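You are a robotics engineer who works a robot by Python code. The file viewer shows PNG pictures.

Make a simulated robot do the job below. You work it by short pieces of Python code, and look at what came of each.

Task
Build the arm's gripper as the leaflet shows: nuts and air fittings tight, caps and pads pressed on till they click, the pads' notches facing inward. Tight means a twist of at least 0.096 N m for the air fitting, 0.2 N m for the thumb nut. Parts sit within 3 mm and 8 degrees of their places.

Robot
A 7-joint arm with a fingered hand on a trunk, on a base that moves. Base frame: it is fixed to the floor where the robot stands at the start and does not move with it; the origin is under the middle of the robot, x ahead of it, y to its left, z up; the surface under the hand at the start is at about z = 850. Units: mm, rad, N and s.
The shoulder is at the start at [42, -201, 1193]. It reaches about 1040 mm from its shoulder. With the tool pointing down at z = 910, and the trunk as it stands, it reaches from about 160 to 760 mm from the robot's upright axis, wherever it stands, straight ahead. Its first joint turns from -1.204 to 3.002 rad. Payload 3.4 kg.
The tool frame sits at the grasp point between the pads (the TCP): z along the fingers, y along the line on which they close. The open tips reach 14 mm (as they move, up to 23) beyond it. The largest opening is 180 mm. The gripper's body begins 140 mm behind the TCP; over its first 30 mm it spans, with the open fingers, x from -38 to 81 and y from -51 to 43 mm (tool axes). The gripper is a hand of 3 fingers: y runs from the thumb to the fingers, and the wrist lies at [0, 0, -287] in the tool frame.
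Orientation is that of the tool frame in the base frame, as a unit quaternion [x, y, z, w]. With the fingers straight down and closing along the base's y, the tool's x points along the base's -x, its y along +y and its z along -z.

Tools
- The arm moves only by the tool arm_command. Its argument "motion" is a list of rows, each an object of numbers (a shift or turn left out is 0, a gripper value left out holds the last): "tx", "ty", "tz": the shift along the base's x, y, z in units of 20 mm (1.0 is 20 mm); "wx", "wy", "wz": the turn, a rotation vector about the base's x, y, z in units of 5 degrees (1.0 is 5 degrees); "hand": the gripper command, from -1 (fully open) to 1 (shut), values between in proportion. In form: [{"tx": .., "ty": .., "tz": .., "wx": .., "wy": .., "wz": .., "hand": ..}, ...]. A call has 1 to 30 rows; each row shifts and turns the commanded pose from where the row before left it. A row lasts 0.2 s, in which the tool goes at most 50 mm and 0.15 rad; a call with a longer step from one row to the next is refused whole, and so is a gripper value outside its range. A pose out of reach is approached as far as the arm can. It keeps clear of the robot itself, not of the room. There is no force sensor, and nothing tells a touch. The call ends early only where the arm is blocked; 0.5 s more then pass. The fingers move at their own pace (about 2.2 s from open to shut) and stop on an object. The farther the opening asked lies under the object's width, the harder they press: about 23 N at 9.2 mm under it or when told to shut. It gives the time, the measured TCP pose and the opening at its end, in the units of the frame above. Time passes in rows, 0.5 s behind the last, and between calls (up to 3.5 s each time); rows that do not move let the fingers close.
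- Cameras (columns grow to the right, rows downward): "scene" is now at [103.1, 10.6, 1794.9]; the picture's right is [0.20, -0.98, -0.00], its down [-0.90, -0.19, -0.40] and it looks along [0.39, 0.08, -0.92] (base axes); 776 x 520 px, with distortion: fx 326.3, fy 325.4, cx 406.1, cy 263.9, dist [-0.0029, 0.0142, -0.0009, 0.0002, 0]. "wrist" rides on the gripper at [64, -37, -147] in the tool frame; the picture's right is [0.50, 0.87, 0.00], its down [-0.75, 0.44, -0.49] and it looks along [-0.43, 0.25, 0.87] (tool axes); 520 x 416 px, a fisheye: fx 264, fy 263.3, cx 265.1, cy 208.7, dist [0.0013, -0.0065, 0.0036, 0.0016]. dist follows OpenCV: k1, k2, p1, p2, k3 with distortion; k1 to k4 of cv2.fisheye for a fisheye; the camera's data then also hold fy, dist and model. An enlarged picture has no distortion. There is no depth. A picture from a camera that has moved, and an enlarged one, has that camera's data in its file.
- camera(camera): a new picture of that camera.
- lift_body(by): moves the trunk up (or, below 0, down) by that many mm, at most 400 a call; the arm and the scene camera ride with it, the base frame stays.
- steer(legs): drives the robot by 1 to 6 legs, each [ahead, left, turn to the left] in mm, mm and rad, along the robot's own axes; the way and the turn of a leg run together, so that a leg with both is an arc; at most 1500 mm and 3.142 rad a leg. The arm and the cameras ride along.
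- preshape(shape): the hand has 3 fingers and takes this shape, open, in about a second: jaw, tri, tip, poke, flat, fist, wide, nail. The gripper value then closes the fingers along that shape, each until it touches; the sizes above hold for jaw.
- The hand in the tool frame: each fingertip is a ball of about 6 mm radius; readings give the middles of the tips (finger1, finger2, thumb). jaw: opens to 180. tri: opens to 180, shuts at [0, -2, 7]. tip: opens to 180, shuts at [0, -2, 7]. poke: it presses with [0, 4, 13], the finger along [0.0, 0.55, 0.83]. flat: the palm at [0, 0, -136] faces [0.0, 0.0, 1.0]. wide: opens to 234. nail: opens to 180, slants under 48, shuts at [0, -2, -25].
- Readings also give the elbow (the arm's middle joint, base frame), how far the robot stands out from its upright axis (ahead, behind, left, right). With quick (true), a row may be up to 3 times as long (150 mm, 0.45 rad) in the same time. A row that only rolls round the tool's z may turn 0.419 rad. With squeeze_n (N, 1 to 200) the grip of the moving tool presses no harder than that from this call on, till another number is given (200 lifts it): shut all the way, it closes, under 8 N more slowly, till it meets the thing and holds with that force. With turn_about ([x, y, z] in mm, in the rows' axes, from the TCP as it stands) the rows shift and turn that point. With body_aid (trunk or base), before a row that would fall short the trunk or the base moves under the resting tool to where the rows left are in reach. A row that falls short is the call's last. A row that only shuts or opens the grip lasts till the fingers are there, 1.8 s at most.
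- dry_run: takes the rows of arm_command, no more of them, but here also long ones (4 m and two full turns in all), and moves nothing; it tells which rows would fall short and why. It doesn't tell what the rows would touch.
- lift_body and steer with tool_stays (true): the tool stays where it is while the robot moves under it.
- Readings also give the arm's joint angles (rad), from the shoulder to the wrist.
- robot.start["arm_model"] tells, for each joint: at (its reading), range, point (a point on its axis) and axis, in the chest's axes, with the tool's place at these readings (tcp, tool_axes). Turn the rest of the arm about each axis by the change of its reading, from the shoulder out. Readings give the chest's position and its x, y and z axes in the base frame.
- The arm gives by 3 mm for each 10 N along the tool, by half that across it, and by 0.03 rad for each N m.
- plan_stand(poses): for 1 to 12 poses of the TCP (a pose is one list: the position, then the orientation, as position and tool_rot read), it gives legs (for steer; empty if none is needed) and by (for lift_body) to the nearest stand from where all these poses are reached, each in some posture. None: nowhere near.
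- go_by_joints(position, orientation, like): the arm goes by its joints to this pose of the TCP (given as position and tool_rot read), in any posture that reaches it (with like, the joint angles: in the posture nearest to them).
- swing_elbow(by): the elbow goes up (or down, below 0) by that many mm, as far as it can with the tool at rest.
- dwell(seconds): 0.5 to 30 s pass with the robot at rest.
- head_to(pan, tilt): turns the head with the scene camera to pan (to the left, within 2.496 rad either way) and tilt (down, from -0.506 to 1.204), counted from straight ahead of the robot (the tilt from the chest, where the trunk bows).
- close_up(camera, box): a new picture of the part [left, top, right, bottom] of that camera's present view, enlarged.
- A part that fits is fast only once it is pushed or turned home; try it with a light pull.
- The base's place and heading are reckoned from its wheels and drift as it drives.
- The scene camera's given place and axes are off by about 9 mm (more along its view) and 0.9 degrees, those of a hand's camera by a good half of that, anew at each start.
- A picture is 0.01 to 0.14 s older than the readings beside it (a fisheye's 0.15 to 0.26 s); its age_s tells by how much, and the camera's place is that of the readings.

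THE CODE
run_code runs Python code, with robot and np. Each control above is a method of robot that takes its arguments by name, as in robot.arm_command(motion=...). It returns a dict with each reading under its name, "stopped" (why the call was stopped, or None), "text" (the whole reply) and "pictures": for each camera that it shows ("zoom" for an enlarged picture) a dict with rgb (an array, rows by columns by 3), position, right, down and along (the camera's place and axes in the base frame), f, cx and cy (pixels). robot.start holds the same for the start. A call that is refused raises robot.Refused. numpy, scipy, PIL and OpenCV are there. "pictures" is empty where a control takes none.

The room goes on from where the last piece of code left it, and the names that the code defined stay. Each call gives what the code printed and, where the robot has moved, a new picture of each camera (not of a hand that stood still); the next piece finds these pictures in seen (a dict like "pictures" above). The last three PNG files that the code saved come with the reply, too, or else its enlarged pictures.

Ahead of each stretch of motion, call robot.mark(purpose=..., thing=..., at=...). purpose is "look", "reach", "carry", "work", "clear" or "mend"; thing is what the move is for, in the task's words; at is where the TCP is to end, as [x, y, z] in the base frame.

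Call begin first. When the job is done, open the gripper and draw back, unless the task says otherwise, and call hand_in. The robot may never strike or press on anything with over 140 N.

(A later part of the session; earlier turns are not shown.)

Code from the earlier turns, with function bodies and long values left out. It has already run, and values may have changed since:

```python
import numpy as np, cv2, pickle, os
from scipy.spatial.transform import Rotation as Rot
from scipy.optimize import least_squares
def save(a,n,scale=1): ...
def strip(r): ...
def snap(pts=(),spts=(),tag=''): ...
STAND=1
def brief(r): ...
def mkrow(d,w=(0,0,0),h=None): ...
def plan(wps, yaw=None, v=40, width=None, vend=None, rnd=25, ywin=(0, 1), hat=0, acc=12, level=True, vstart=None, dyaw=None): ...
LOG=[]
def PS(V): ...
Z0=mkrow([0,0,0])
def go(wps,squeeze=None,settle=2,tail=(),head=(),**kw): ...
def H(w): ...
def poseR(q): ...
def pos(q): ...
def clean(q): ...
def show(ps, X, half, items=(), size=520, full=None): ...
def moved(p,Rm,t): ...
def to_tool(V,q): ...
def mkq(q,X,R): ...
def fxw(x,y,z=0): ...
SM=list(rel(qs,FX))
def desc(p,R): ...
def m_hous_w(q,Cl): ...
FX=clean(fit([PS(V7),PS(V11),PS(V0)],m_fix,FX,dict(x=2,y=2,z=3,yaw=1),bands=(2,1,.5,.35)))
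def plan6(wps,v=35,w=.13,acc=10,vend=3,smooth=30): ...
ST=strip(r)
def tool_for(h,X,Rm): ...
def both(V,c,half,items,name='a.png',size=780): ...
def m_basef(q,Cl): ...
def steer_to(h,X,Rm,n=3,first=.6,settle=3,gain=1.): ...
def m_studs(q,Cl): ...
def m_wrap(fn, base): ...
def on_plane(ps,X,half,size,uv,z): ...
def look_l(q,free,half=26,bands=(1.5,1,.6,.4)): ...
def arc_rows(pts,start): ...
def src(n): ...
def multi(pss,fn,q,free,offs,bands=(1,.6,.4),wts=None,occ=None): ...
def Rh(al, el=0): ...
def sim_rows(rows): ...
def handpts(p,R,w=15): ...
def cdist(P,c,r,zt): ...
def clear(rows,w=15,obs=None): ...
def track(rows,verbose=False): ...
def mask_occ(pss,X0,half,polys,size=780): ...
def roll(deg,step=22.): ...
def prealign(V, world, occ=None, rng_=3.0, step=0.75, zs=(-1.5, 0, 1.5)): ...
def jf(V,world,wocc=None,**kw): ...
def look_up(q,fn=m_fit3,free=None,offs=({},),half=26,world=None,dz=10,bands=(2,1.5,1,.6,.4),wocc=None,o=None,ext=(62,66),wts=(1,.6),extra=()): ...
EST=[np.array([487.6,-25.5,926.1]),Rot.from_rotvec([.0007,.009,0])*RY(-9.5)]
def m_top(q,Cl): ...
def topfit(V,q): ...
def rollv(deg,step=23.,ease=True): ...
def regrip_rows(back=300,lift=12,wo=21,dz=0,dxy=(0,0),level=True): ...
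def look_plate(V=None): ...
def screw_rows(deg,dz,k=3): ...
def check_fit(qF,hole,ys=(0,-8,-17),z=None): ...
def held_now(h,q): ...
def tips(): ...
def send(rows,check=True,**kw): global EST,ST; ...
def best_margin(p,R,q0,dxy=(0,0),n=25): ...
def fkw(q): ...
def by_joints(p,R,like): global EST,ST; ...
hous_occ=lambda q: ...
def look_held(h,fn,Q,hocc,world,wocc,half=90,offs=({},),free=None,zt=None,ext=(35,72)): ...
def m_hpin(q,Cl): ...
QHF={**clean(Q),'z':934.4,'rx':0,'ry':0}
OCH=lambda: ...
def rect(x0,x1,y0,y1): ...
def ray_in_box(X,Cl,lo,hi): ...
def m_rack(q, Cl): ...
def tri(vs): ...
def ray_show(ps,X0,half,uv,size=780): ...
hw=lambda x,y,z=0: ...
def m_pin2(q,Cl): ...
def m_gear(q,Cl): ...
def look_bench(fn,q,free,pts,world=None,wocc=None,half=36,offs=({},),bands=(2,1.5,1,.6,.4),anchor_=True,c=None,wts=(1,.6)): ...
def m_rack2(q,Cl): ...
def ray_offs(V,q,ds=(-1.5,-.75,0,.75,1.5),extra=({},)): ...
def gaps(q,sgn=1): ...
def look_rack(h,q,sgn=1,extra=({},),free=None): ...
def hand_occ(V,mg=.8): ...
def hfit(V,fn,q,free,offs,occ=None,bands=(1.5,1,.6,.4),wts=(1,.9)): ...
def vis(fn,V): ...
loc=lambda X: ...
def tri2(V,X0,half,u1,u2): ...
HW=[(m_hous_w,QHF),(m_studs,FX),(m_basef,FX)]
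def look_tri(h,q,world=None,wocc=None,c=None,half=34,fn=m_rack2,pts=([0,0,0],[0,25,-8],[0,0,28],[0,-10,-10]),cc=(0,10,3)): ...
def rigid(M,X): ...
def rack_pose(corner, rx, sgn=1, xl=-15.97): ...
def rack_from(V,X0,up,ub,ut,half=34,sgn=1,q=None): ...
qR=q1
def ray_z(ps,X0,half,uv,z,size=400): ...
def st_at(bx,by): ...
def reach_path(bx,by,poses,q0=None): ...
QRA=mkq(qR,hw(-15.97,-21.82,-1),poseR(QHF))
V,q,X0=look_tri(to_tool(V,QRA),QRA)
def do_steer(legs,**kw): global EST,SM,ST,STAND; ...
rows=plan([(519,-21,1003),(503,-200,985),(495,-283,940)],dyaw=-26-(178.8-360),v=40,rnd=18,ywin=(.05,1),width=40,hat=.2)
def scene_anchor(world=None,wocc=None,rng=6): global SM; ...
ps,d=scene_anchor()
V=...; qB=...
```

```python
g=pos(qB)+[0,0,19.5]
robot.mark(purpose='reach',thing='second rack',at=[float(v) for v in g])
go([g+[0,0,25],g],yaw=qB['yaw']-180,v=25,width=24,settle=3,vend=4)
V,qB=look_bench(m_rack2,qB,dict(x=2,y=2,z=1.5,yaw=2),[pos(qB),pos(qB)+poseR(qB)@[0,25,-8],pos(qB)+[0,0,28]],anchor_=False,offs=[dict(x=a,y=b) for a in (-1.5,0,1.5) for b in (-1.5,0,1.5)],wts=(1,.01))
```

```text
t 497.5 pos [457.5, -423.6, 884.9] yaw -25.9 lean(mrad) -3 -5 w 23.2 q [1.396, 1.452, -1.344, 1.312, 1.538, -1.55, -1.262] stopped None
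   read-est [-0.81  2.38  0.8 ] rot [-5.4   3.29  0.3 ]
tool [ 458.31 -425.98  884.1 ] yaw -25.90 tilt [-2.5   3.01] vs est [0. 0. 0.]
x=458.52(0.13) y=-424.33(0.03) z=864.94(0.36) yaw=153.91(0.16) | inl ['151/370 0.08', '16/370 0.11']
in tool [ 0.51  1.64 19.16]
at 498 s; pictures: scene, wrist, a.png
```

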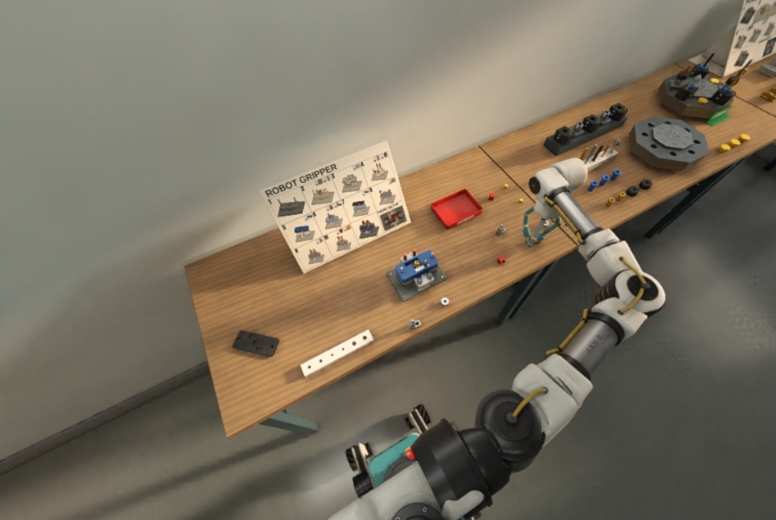

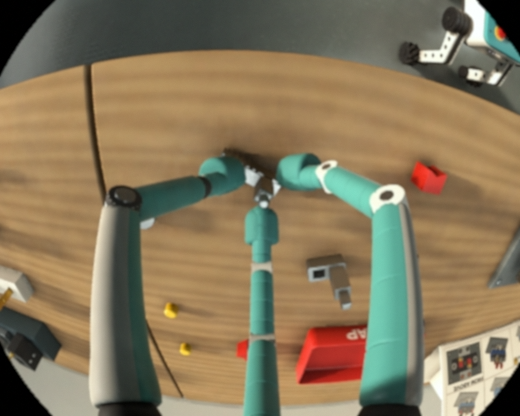

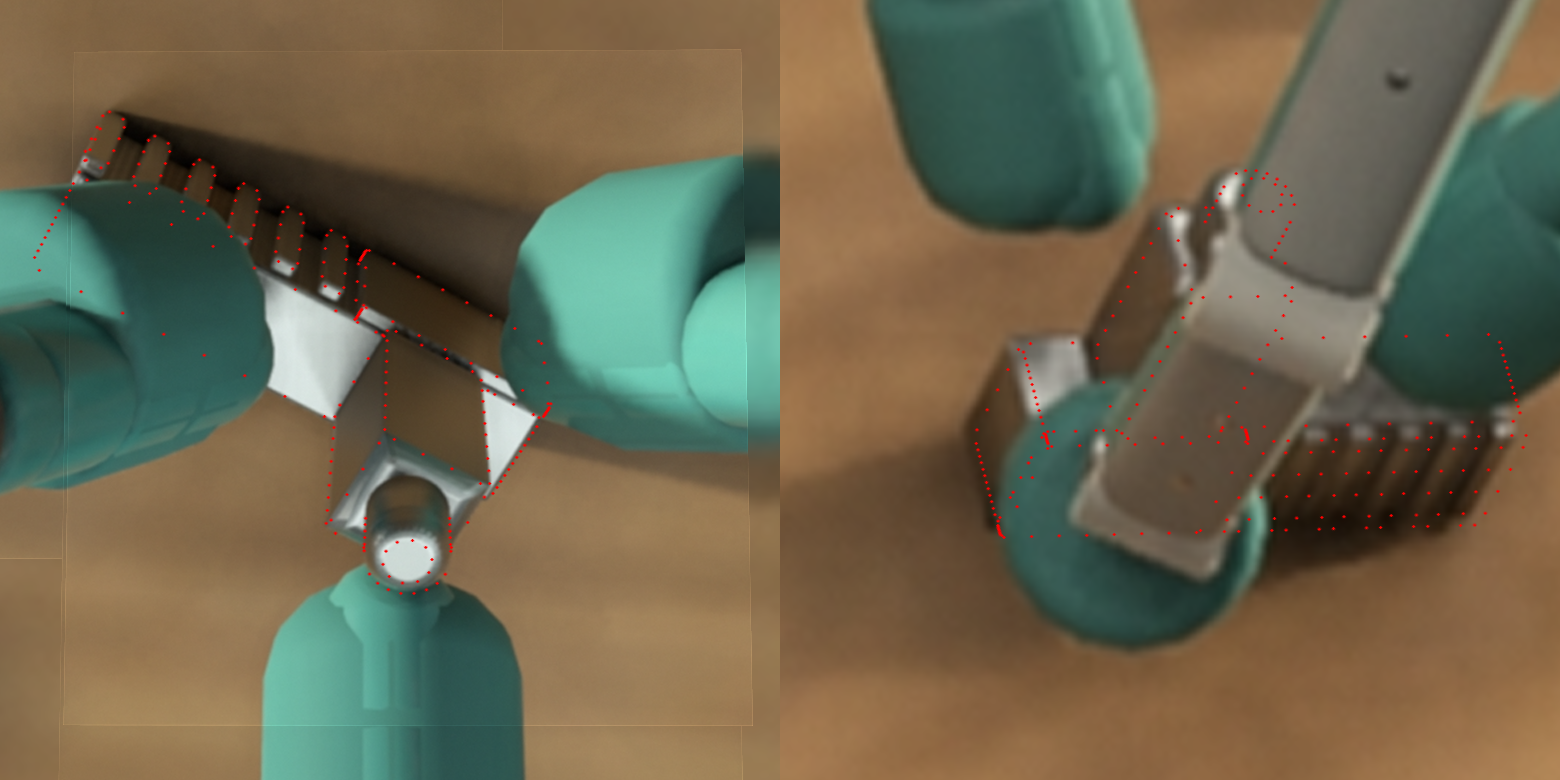

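```python
hB0=to_tool(V,qB)
send([H(0),Z0],squeeze_n=9); tips()
robot.mark(purpose='carry',thing='second rack',at=[550.,16.,975.])
send([mkrow([0,0,z]) for z in (2,5,8,8,4)]+[Z0]*2); tips()
q=held_now(hB0,qB)
V,q=look_bench(m_rack2,q,dict(x=2,y=2,z=1.5,yaw=2,rx=40,ry=40),[pos(q),pos(q)+poseR(q)@[0,25,-8],pos(q)+[0,0,28]],anchor_=False,offs=[dict(x=a,y=b) for a in (-1,0,1) for b in (-1,0,1)],wts=(1,.01))
```

```text
t 499.1 pos [456.3, -425.3, 885.8] yaw -25.9 lean(mrad) -3 -3 w 5.1 q [1.395, 1.454, -1.344, 1.314, 1.538, -1.55, -1.262] stopped None
   read-est [-2.01  0.68  1.7 ] rot [-0.95 -0.17  0.38]
w 5.1 r [ 8.54 10.91  5.7 ] az [ 25.67 153.9  -88.99] z [7.8 7.3 5.8] [4.189, -1.571]
t 500.6 pos [457.2, -423.6, 912.4] yaw -25.9 lean(mrad) -3 -3 w 5.1 q [1.428, 1.454, -1.311, 1.316, 1.524, -1.614, -1.26] stopped None
   read-est [-1.11  2.38  1.3 ] rot [-0.95 -0.17  0.38]
w 5.1 r [ 8.54 10.47  5.7 ] az [ 25.67 151.48 -88.99] z [7.8 7.  5.8] [4.189, -1.571]
tool [ 458.31 -425.98  911.1 ] yaw -25.84 tilt [-5.45  4.19] vs est [0. 0. 0.]
x=459.73(0.16) y=-423.65(0.05) z=891.88(0.40) yaw=155.93(0.22) rx=-48.54(2.52) ry=-3.70(3.63) | inl ['103/370 0.07', '17/370 0.11']
in tool [-0.29  2.85 19.21]
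at 501 s; pictures: scene, wrist, a.png
```

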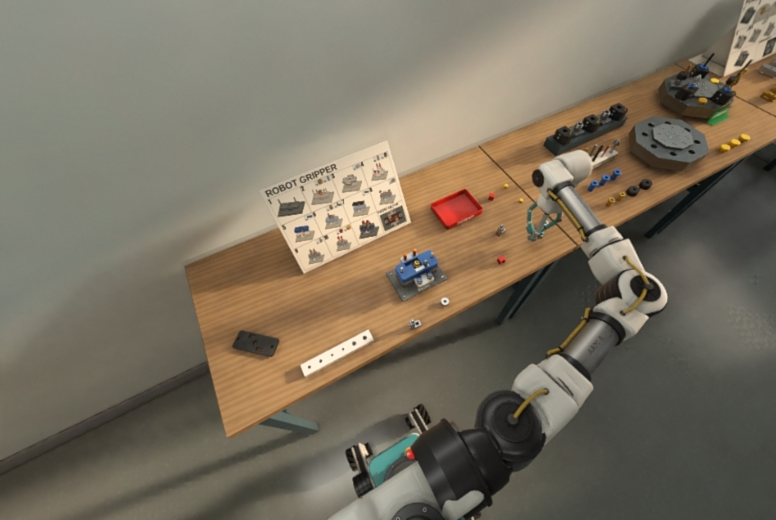

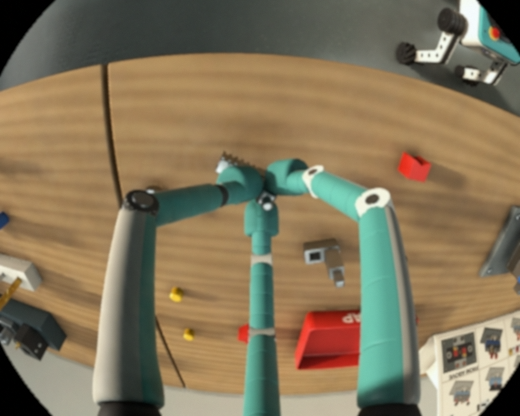

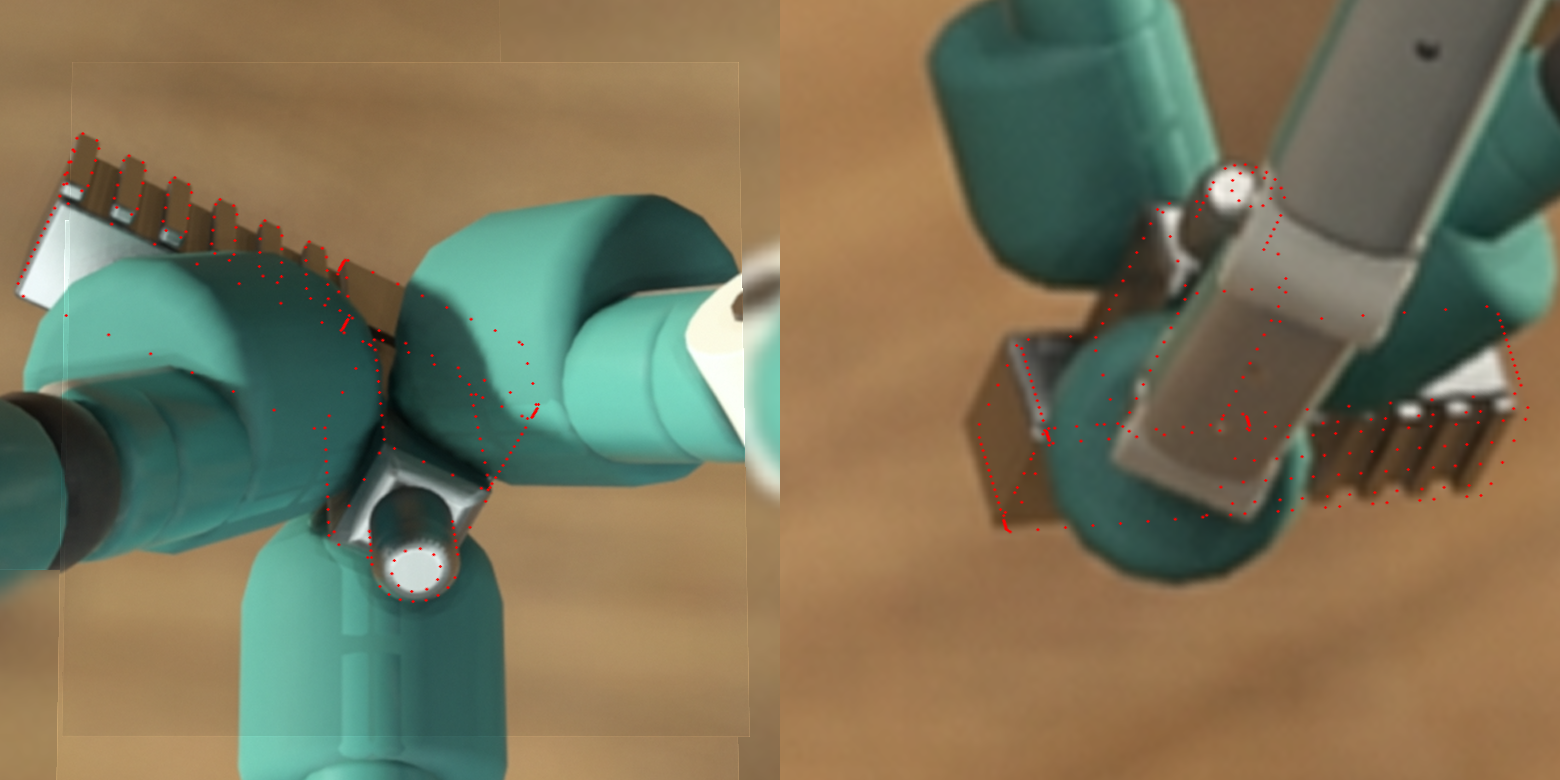

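```python
qB=q; hB=to_tool(V,qB)
X,Rm=rack_pose((13.0,7.0),-45,-1,-18.5); g,Rg=tool_for(hB,X,Rm); print(desc(g,Rg)); gaps(mkq(qB,X,Rm),-1)
R0=EST[1]; sl=lambda t:Rot.from_rotvec((Rg*R0.inv()).as_rotvec()*t)*R0
rows=plan6([((470,-385,975),sl(.15)),((540,-130,1016),sl(.75)),(np.r_[g[:2]-[0,10],1016],sl(1)),(g,Rg)],v=38,acc=9,vend=3,smooth=24)
print(len(rows),track(rows)); print([np.round(p,0) for p,R in sim_rows(rows)])
```

```text
[552.93  11.74 977.01] yaw -1.43 tilt [80.99 25.22]
gaps: outer short end -1.88, inner short end 3.19, outer long end -1.88 | short end -0.36, long end 1.41 | bottom z [9.15 9.15 7.  ]
18 (np.float64(0.15), np.float64(0.08), array([ 1.53,  1.04, -1.25,  1.92,  1.67, -1.77, -0.66]))
[array([ 459., -424.,  915.]), array([ 461., -416.,  926.]), array([ 464., -405.,  944.]), array([ 469., -387.,  970.]), array([ 479., -353.,  980.]), array([ 489., -317.,  986.]), array([ 498., -282.,  992.]), array([ 508., -246.,  997.]), array([ 518., -210., 1003.]), array([ 528., -174., 1009.]), array([ 538., -138., 1015.]), array([ 543., -101., 1016.]), array([ 546.,  -64., 1016.]), array([ 550.,  -26., 1016.]), array([ 553.,    2., 1011.]), array([553.,   8., 991.]), array([553.,  11., 980.]), array([553.,  12., 977.])]
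at 501 s; pictures: none, as the robot has not moved
```

```python
robot.mark(purpose='carry',thing='second rack',at=[float(v) for v in g])
send(rows+[Z0]*3)
HW=[(m_hous_w,QHF),(m_studs,FX),(m_basef,FX)]
V,q,X0=look_tri(hB,qB); gaps(q,-1); tips()
```

```text
t 504.9 pos [551.7, 14.8, 976.3] yaw -1.5 lean(mrad) -27 90 w 3.6 q [1.534, 1.056, -1.251, 1.934, 1.681, -1.756, -0.656] stopped None
   read-est [-1.23  3.06 -0.71] rot [ 9.35  1.7  -1.13]
prealign [1.6  0.55 0.  ] 2.76
 inl ['247/316 0.08', '229/434 0.11'] x [ 0.28 -0.23 -0.19  1.54  1.05 -0.97] sd [0.13 0.16 0.1  0.71 0.6  0.52] scene [ 0.06 -0.1   0.03  0.01  0.   -0.07]
tool [553.48  13.66 977.07] yaw -1.45 tilt [91.42 28.02] vs est [0.55 1.92 0.06]
gaps: outer short end -2.35, inner short end 3.66, outer long end -2.33 | short end -2.62, long end 3.70 | bottom z [9.37 9.41 6.73]
w 3.6 r [ 9.4  10.47  5.31] az [ 32.85 151.48 -86.76] z [8.3 7.  7.1] [3.665, -2.269]
at 505 s; pictures: scene, wrist, a.png
```

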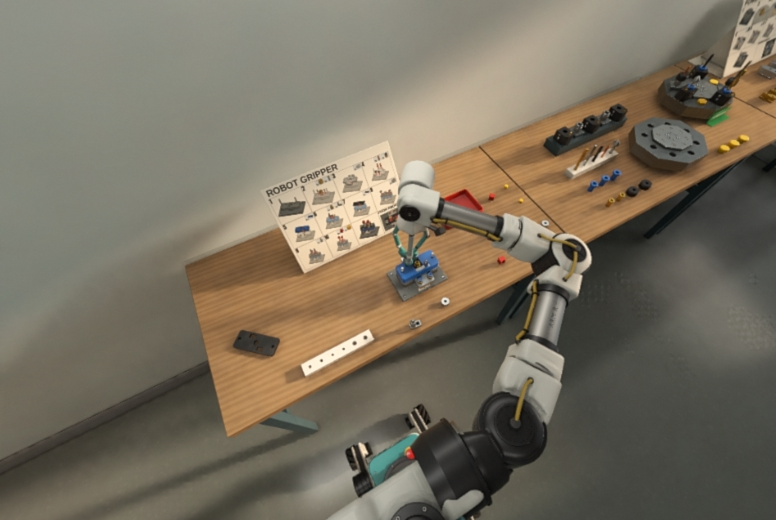

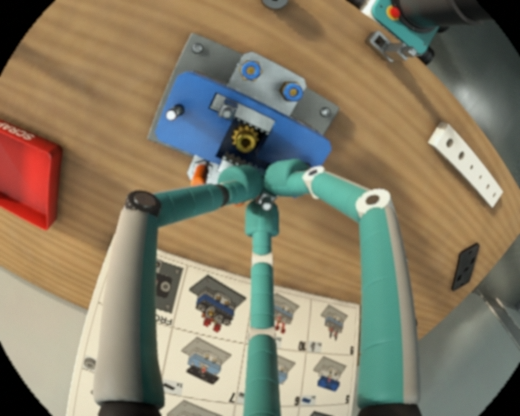

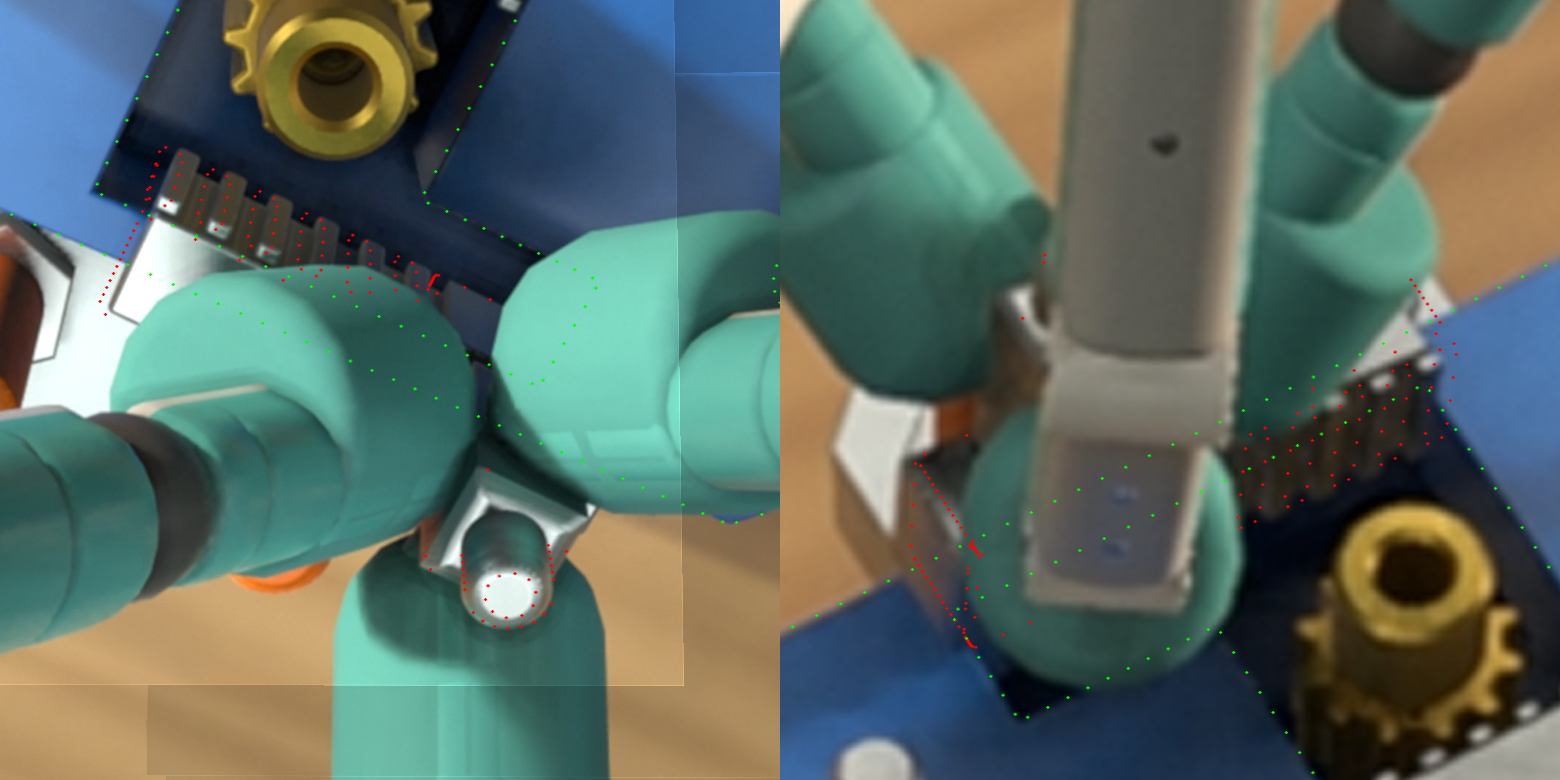

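```python
def pnp(V,X0,half,obs,q,prior=(3,3,3,60,60,60),size=780):
    # obs: (model point, uv in the both() picture)
    rays=[]
    for m,uv in obs:
        rays.append(ray_show(PS(V),X0,half,uv,size) if uv[0]<size else ray_show(V['SS'],X0,half,(uv[0]-size,uv[1]),size))
    P0,R0=pos(q),poseR(q); Mm=np.array([o[0] for o in obs],float)
    def f(x):
        Xs=P0+x[:3]+Mm@(Rot.from_rotvec(x[3:]*1e-3).as_matrix()@R0).T
        return np.r_[np.concatenate([np.cross(X-C,d) for X,(C,d) in zip(Xs,rays)])/.2,x/np.array(prior)]
    s=least_squares(f,np.zeros(6)); q1=mkq(q,P0+s.x[:3],Rot.from_rotvec(s.x[3:]*1e-3).as_matrix()@R0)
    print(pq(q1),'res',np.round(np.linalg.norm(s.fun[:-6].reshape(-1,3),axis=1)*.2,2)); return q1
def pq(q): return {k:round(float(q.get(k,0)),2) for k in ('x','y','z','yaw','rx','ry')}
q1=pnp(V,X0,34,[([0,0,31.6],(507,595)),([-5.78,35.73,0],(111,308)),([3.99,35.73,0],(158,215)),([3.99,35.73,0],(1422,343)),([-5.78,-12.03,0],(904,461)),([-4.93,-4.93,22.9],(1003,290))],q); gaps(q1,-1)
q2=multi([PS(V),V['SS']],vis(m_rack2,V),q1,dict(x=.6,y=.6,z=.6,yaw=1,rx=20,ry=20),[{}],bands=(.8,.5,.35),wts=[1,.8]); gaps(q2,-1)
both(V,X0,34,[(vis(m_rack2,V),q2),HW[0]])
```

```text
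{'x': 553.28, 'y': 19.61, 'z': 958.2, 'yaw': -179.23, 'rx': 108.29, 'ry': 5.83} res [0.25 0.35 0.19 0.61 0.15 0.32]
gaps: outer short end -2.19, inner short end 3.50, outer long end -2.57 | short end -4.79, long end 6.07 | bottom z [10.07 10.12  4.9 ]
x=553.37(0.10) y=19.09(0.05) z=958.45(0.19) yaw=-180.30(0.23) rx=90.83(2.72) ry=3.79(3.30) | inl ['89/370 0.07', '25/370 0.10']
gaps: outer short end -2.53, inner short end 3.84, outer long end -2.02 | short end -3.92, long end 5.12 | bottom z [10.08 10.13  5.75]
at 505 s; pictures: a.png
```

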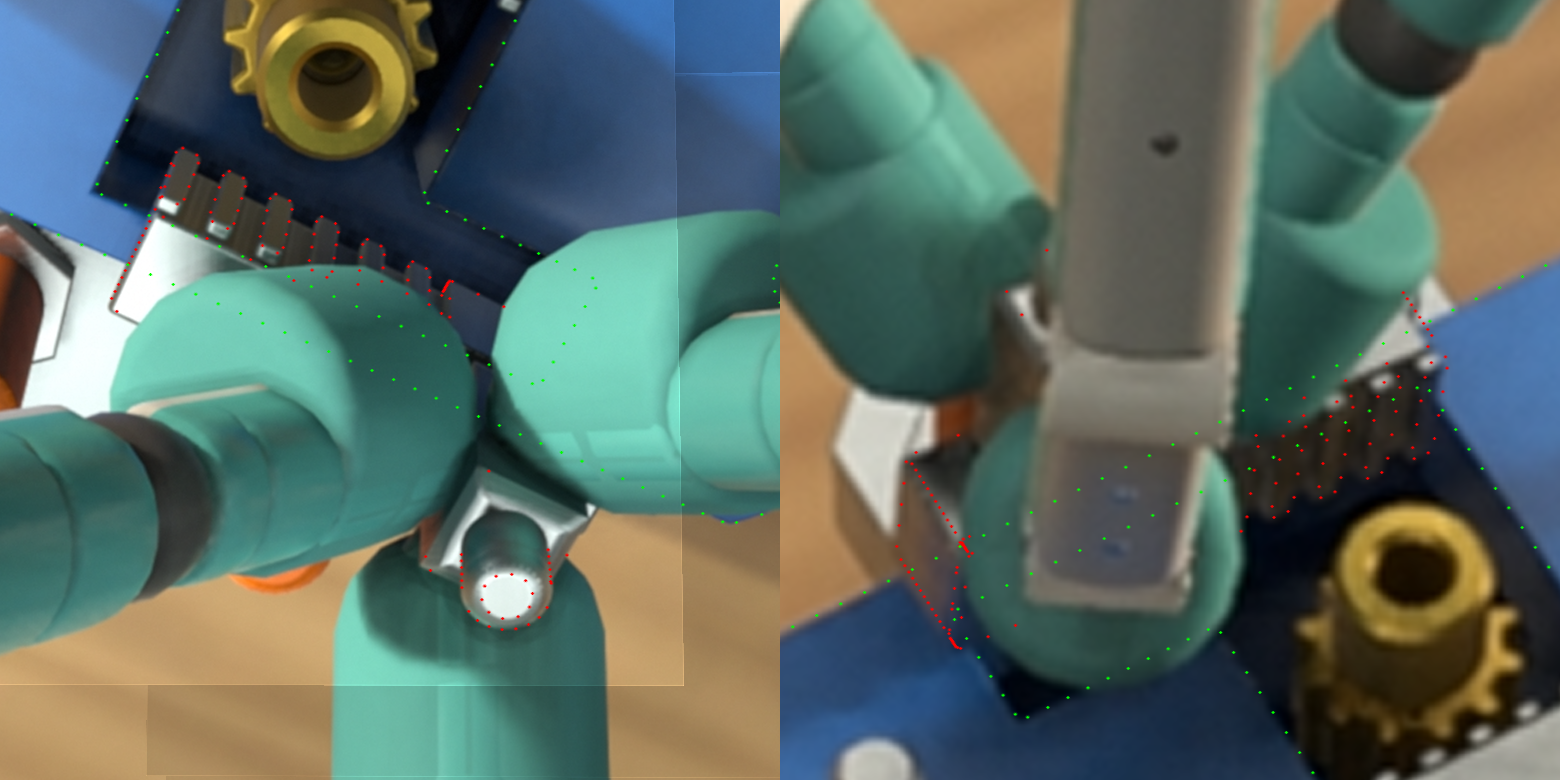

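```python
def avgq(a,b,t=.5): return mkq(a,pos(a)*(1-t)+pos(b)*t,(Rot.from_rotvec((Rot.from_matrix(poseR(b))*Rot.from_matrix(poseR(a)).inv()).as_rotvec()*t)).as_matrix()@poseR(a))
qB=avgq(q1,q2,.6); hB=to_tool(V,qB)
X,Rm=rack_pose((12.6,2.0),-45,-1,-15.9); g,Rg=tool_for(hB,X,Rm); print(g-EST[0],(Rg*EST[1].inv()).as_rotvec()*1e3)
robot.mark(purpose='carry',thing='second rack',at=[float(v) for v in g])
steer_to(hB,X,Rm,n=3,first=.67)
V,q,X0=look_tri(hB,qB); gaps(q,-1); tips()
q2=multi([PS(V),V['SS']],vis(m_rack2,V),q,dict(x=.6,y=.8,z=.6,yaw=1,rx=25,ry=20),[dict(rx=a,y=a*.012) for a in (0,15,30)],bands=(.8,.5,.35),wts=[1,.8]); gaps(q2,-1)
both(V,X0,34,[(vis(m_rack2,V),q2),HW[0]])
```

```text
[-3.19 -1.79 -4.99] [-52.81  -4.54   2.93]
t 506.2 pos [549.3, 12.4, 973.1] yaw -1.6 lean(mrad) -22 34 w 3.9 q [1.536, 1.045, -1.269, 1.965, 1.637, -1.777, -0.623] stopped None
   read-est [-0.99  0.54  1.02] rot [-4.36 -1.94 -5.12]
prealign [1.25 1.6  0.  ] 2.5
 inl ['240/305 0.07', '210/437 0.10'] x [ 0.27 -0.31 -0.43  1.08  0.54 -0.24] sd [0.13 0.19 0.1  0.8  0.58 0.5 ] scene [-0.08  0.01  0.05  0.01  0.   -0.04]
tool [550.9   12.17 972.85] yaw -1.52 tilt [33.86 18.83] vs est [0.61 0.31 0.76]
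gaps: outer short end -0.11, inner short end 1.42, outer long end 0.06 | short end -0.88, long end 1.92 | bottom z [4.86 4.8  2.94]
w 3.9 r [ 9.4  10.93  5.6 ] az [ 32.85 145.44 -88.98] z [8.3 6.9 6.2] [3.665, -2.269]
x=551.36(0.12) y=16.86(0.04) z=952.89(0.19) yaw=-180.20(0.26) rx=36.30(3.03) ry=-6.36(3.88) | inl ['83/370 0.09', '28/370 0.10']
gaps: outer short end -0.63, inner short end 1.94, outer long end -0.22 | short end -0.93, long end 1.96 | bottom z [3.88 3.81 2.14]
at 506 s; pictures: scene, wrist, a.png
```

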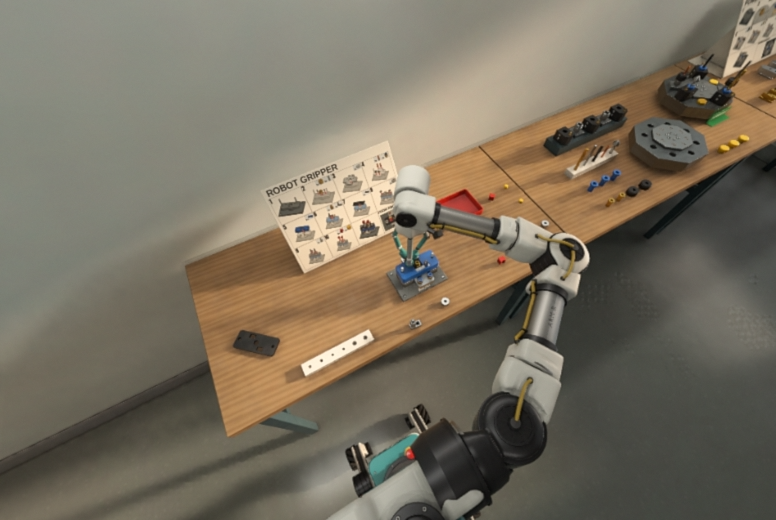

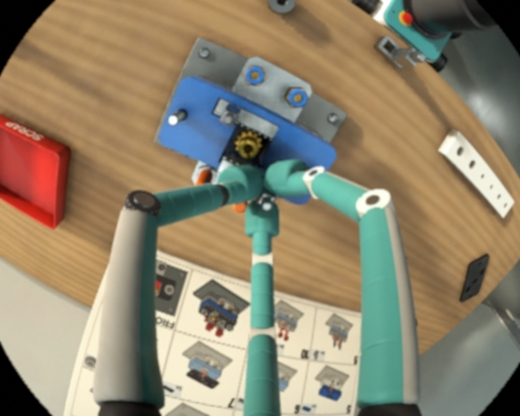

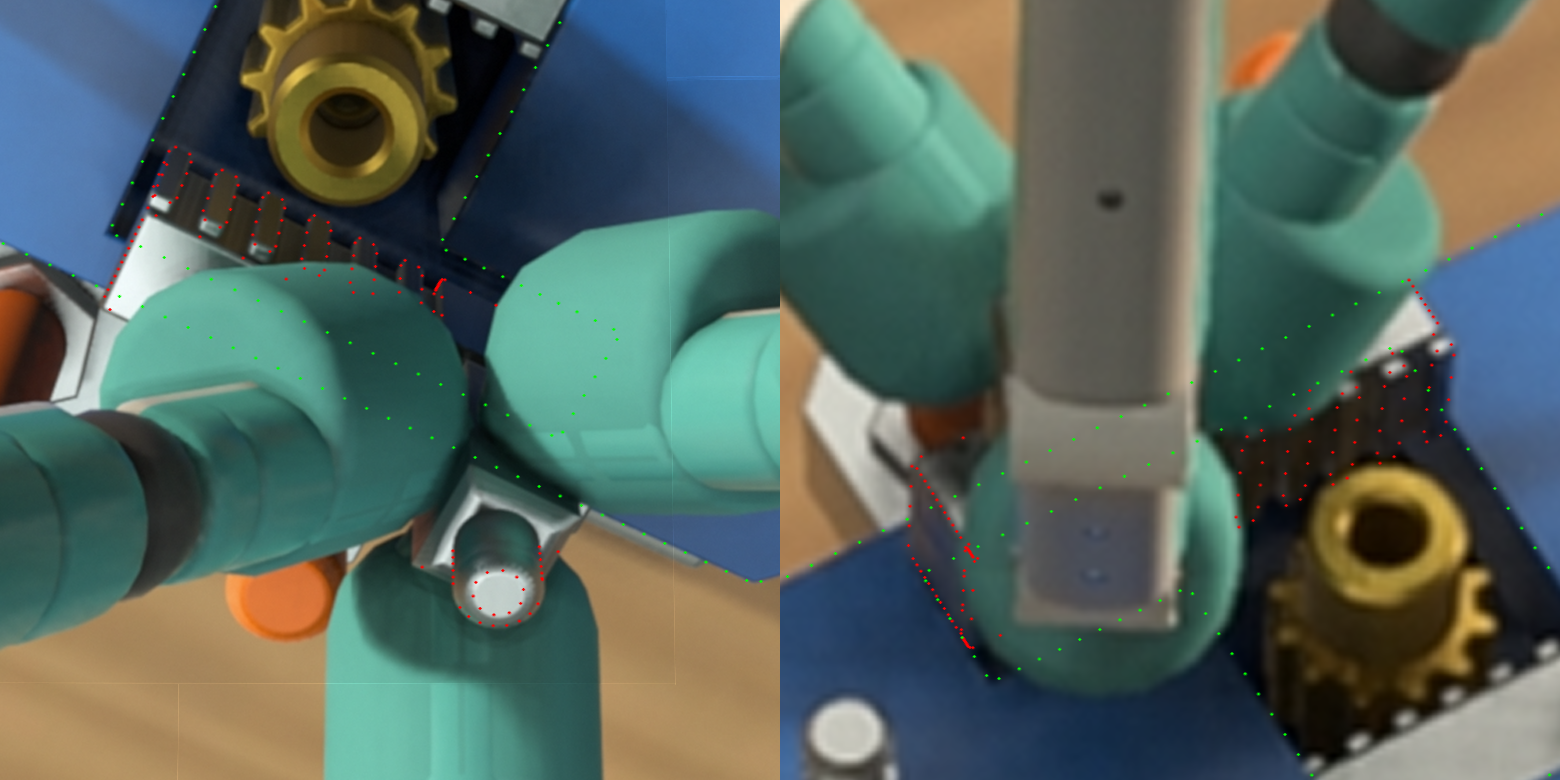

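```python
qB=clean(q2); hB=to_tool(V,qB)
def step_look(d,w=(0,0,0),n=2,first=.5,offs=({},)):
    global V,q,X0,qB,hB
    wl=np.r_[np.ones(max(1,int(np.ceil(n*first)))),np.zeros(n)][:n]; wl/=wl.sum(); d=np.array(d,float)
    send([mkrow([d[0]*a,d[1]*a,d[2]/n],np.array(w)*a*1e-3) for a in wl]+[Z0]*3)
    V,q,X0=look_tri(hB,qB); gaps(q,-1); tips()
    q2=multi([PS(V),V['SS']],vis(m_rack2,V),q,dict(x=.6,y=.8,z=.6,yaw=1,rx=25,ry=20),[dict(rx=a,y=a*.012) for a in (-15,0,15)],bands=(.8,.5,.35),wts=[1,.8]); gaps(q2,-1)
    both(V,X0,34,[(vis(m_rack2,V),q2),HW[0]]); qB=clean(q2); hB=to_tool(V,qB)
robot.mark(purpose='carry',thing='second rack',at=[549.8,11.2,970.4])
step_look([-1.15,-1.0,-2.2],[0,0,6])
```

```text
t 507.5 pos [547.0, 11.0, 971.3] yaw -0.8 lean(mrad) -20 32 w 3.8 q [1.532, 1.051, -1.267, 1.97, 1.637, -1.773, -0.63] stopped None
   read-est [-2.75 -0.17  0.65] rot [-1.49  0.52  6.6 ]
prealign [ 1.25  0.9  -0.7 ] 2.65
 inl ['238/294 0.07', '223/430 0.11'] x [ 0.04 -0.05 -0.2   0.36  0.07 -0.44] sd [0.14 0.14 0.09 0.61 0.69 0.48] scene [-0.01 -0.04  0.03 -0.02  0.01 -0.04]
tool [548.76  11.6  971.  ] yaw -0.96 tilt [36.21 20.61] vs est [-0.99  0.43  0.35]
gaps: outer short end 1.73, inner short end -0.42, outer long end 1.67 | short end -0.53, long end 1.56 | bottom z [2.06 2.01 0.2 ]
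w 3.8 r [ 9.4  10.93  5.12] az [ 32.85 145.44 -95.6 ] z [8.3 6.9 7.3] [3.665, -2.269]
x=549.47(0.12) y=16.44(0.04) z=950.61(0.18) yaw=-179.76(0.29) rx=32.97(3.25) ry=-0.90(4.06) | inl ['84/370 0.10', '32/370 0.10']
gaps: outer short end 1.43, inner short end -0.12, outer long end 1.48 | short end -0.51, long end 1.54 | bottom z [ 1.52  1.51 -0.05]
at 508 s; pictures: scene, wrist, a.png
```

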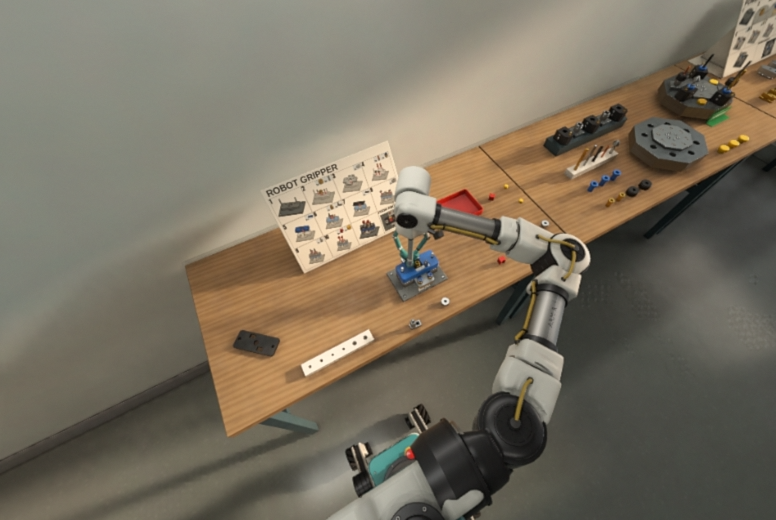

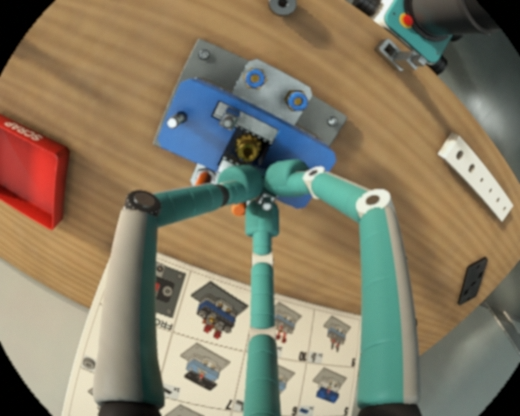

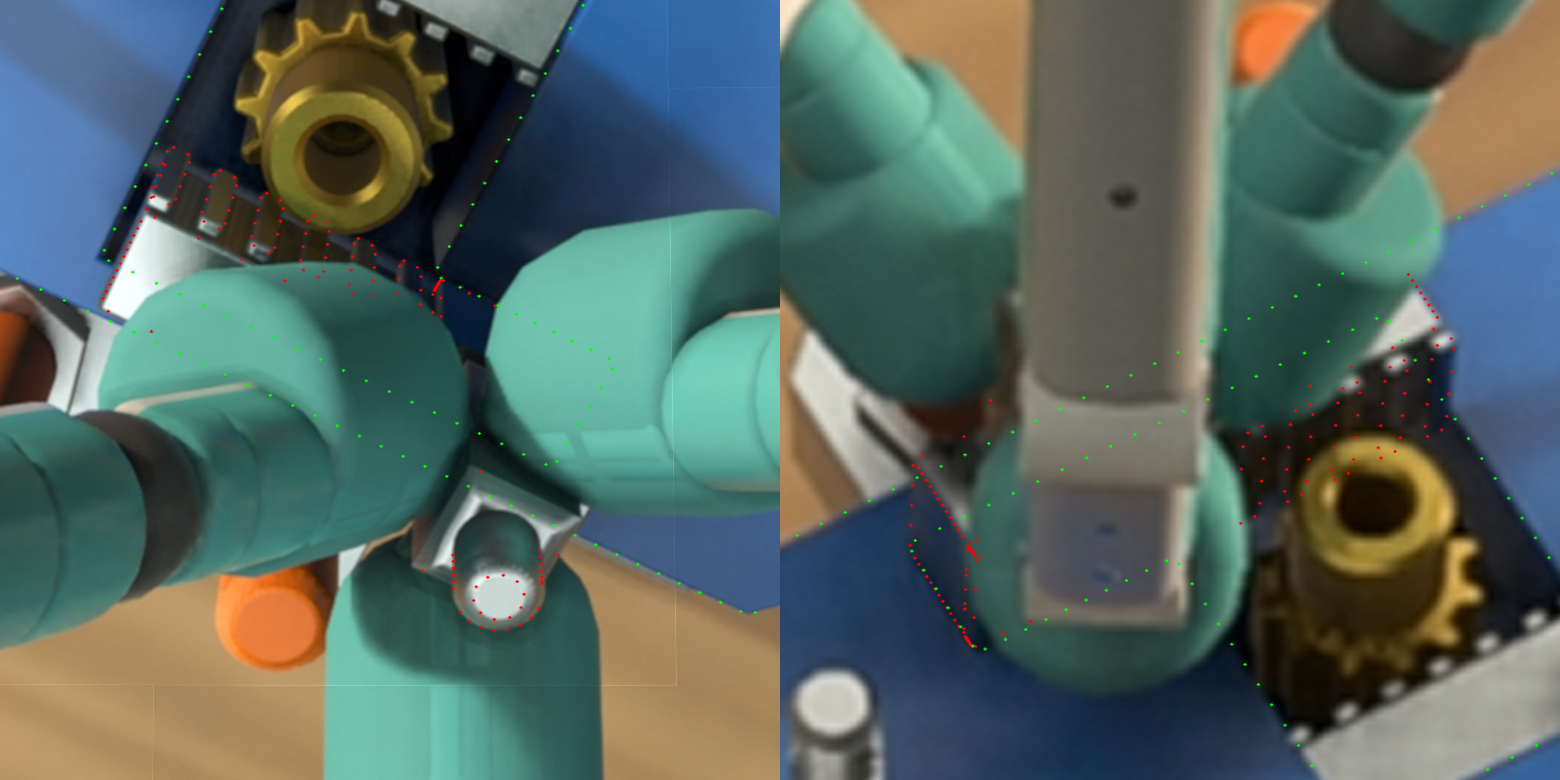

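```python
robot.mark(purpose='carry',thing='second rack',at=[549.4,10.5,970.0])
step_look([0.55,-1.1,-0.9],n=2,first=1)
```

```text
t 508.6 pos [546.8, 9.7, 970.4] yaw -0.9 lean(mrad) -22 34 w 3.7 q [1.529, 1.052, -1.269, 1.969, 1.635, -1.773, -0.635] stopped None
   read-est [-2.51 -0.8   0.3 ] rot [-2.03  1.09  0.77]
prealign [ 1.6   2.65 -0.7 ] 2.79
 inl ['226/293 0.08', '212/432 0.10'] x [ 0.17 -0.21  0.03  1.34  0.14 -1.24] sd [0.14 0.19 0.1  0.83 0.69 0.52] scene [-0.04  0.04  0.07 -0.01  0.01 -0.05]
tool [549.2   10.64 969.95] yaw -0.98 tilt [33.94 20.32] vs est [-0.12  0.13 -0.15]
gaps: outer short end 0.99, inner short end 0.32, outer long end 1.06 | short end 0.54, long end 0.48 | bottom z [ 0.43  0.42 -1.03]
w 3.7 r [ 9.4  10.93  5.12] az [ 32.85 145.44 -95.6 ] z [8.3 6.9 7.3] [3.665, -2.269]
x=549.71(0.12) y=15.35(0.04) z=950.10(0.22) yaw=-180.05(0.25) rx=40.83(3.27) ry=-3.58(3.70) | inl ['80/370 0.09', '19/370 0.09']
gaps: outer short end 1.10, inner short end 0.21, outer long end 1.38 | short end 0.49, long end 0.55 | bottom z [ 1.13  1.09 -0.82]
at 509 s; pictures: scene, wrist, a.png
```

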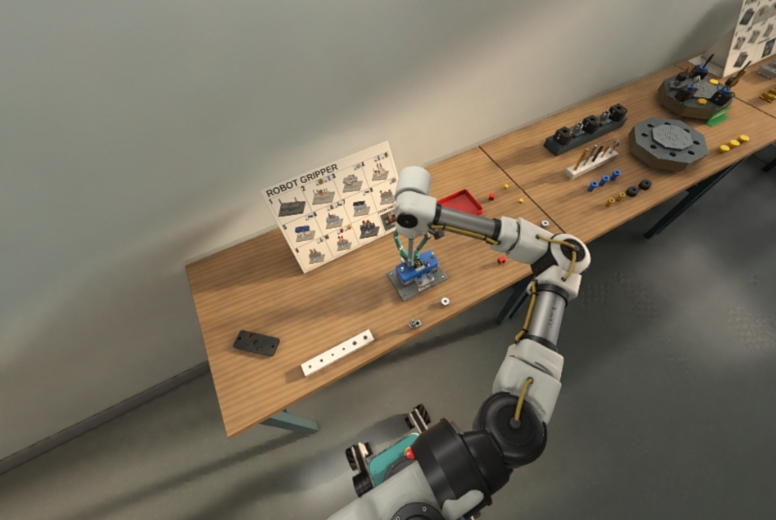

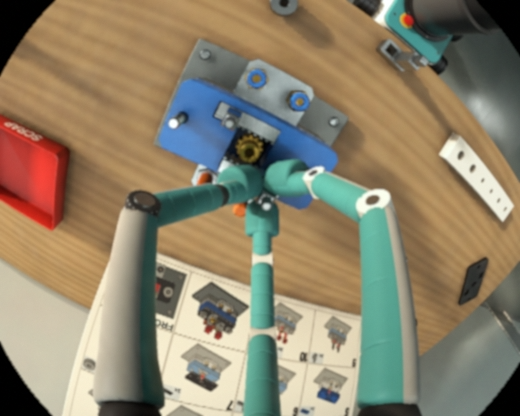

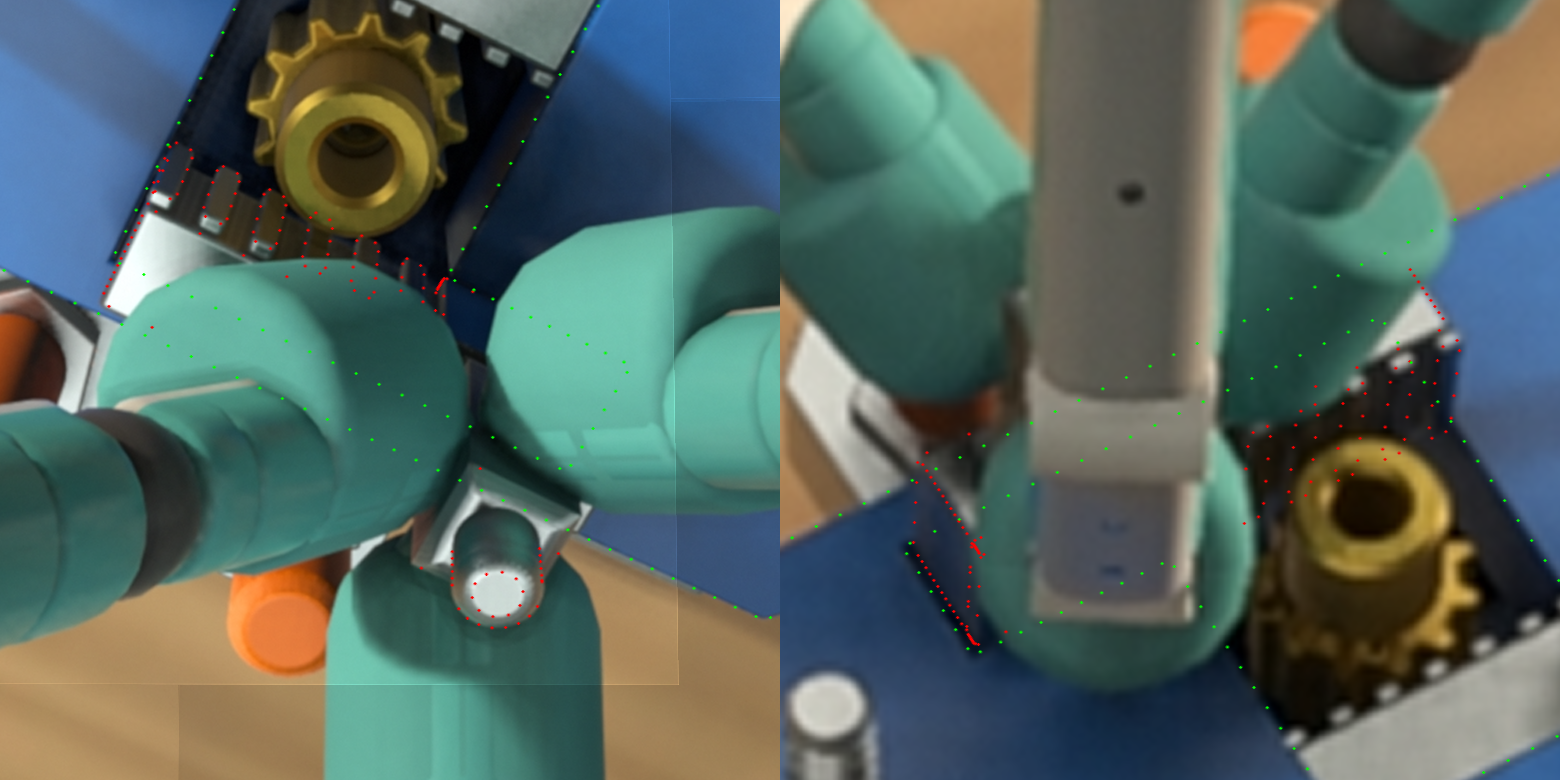

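```python
robot.mark(purpose='carry',thing='second rack',at=[549.5,10.6,966.0])
step_look([0.3,0,-4.2],n=4,first=.25)
```

```text
t 510.1 pos [548.3, 10.2, 965.3] yaw -1.0 lean(mrad) -22 34 w 3.7 q [1.524, 1.052, -1.271, 1.965, 1.63, -1.766, -0.639] stopped None
   read-est [-1.2  -0.44 -0.45] rot [ 0.23  1.4  -0.83]
prealign [ 3.   1.6 -0.7] 2.58
 inl ['204/288 0.07', '164/358 0.11'] x [ 0.2   0.06 -0.08 -0.67  0.32  1.54] sd [0.17 0.2  0.09 0.87 0.85 0.59] scene [-0.07 -0.12 -0.05 -0.08  0.02  0.17]
tool [550.13  11.22 966.76] yaw -0.81 tilt [33.7  21.62] vs est [0.64 0.58 1.02]
gaps: outer short end 0.25, inner short end 1.06, outer long end 0.40 | short end -0.09, long end 1.13 | bottom z [-2.07 -2.1  -4.01]
w 3.7 r [7.34 8.54 0.45] az [ 17.45 166.45 -63.43] z [7.5 6.2 3.8] [3.665, -2.269]
x=550.90(0.15) y=15.93(0.05) z=946.90(0.25) yaw=-179.06(0.28) rx=19.14(4.53) ry=5.31(5.49) | inl ['45/370 0.09', '20/370 0.09']
gaps: outer short end 0.25, inner short end 1.06, outer long end -0.28 | short end 0.14, long end 0.87 | bottom z [-2.4  -2.34 -3.32]
at 510 s; pictures: scene, wrist, a.png
```

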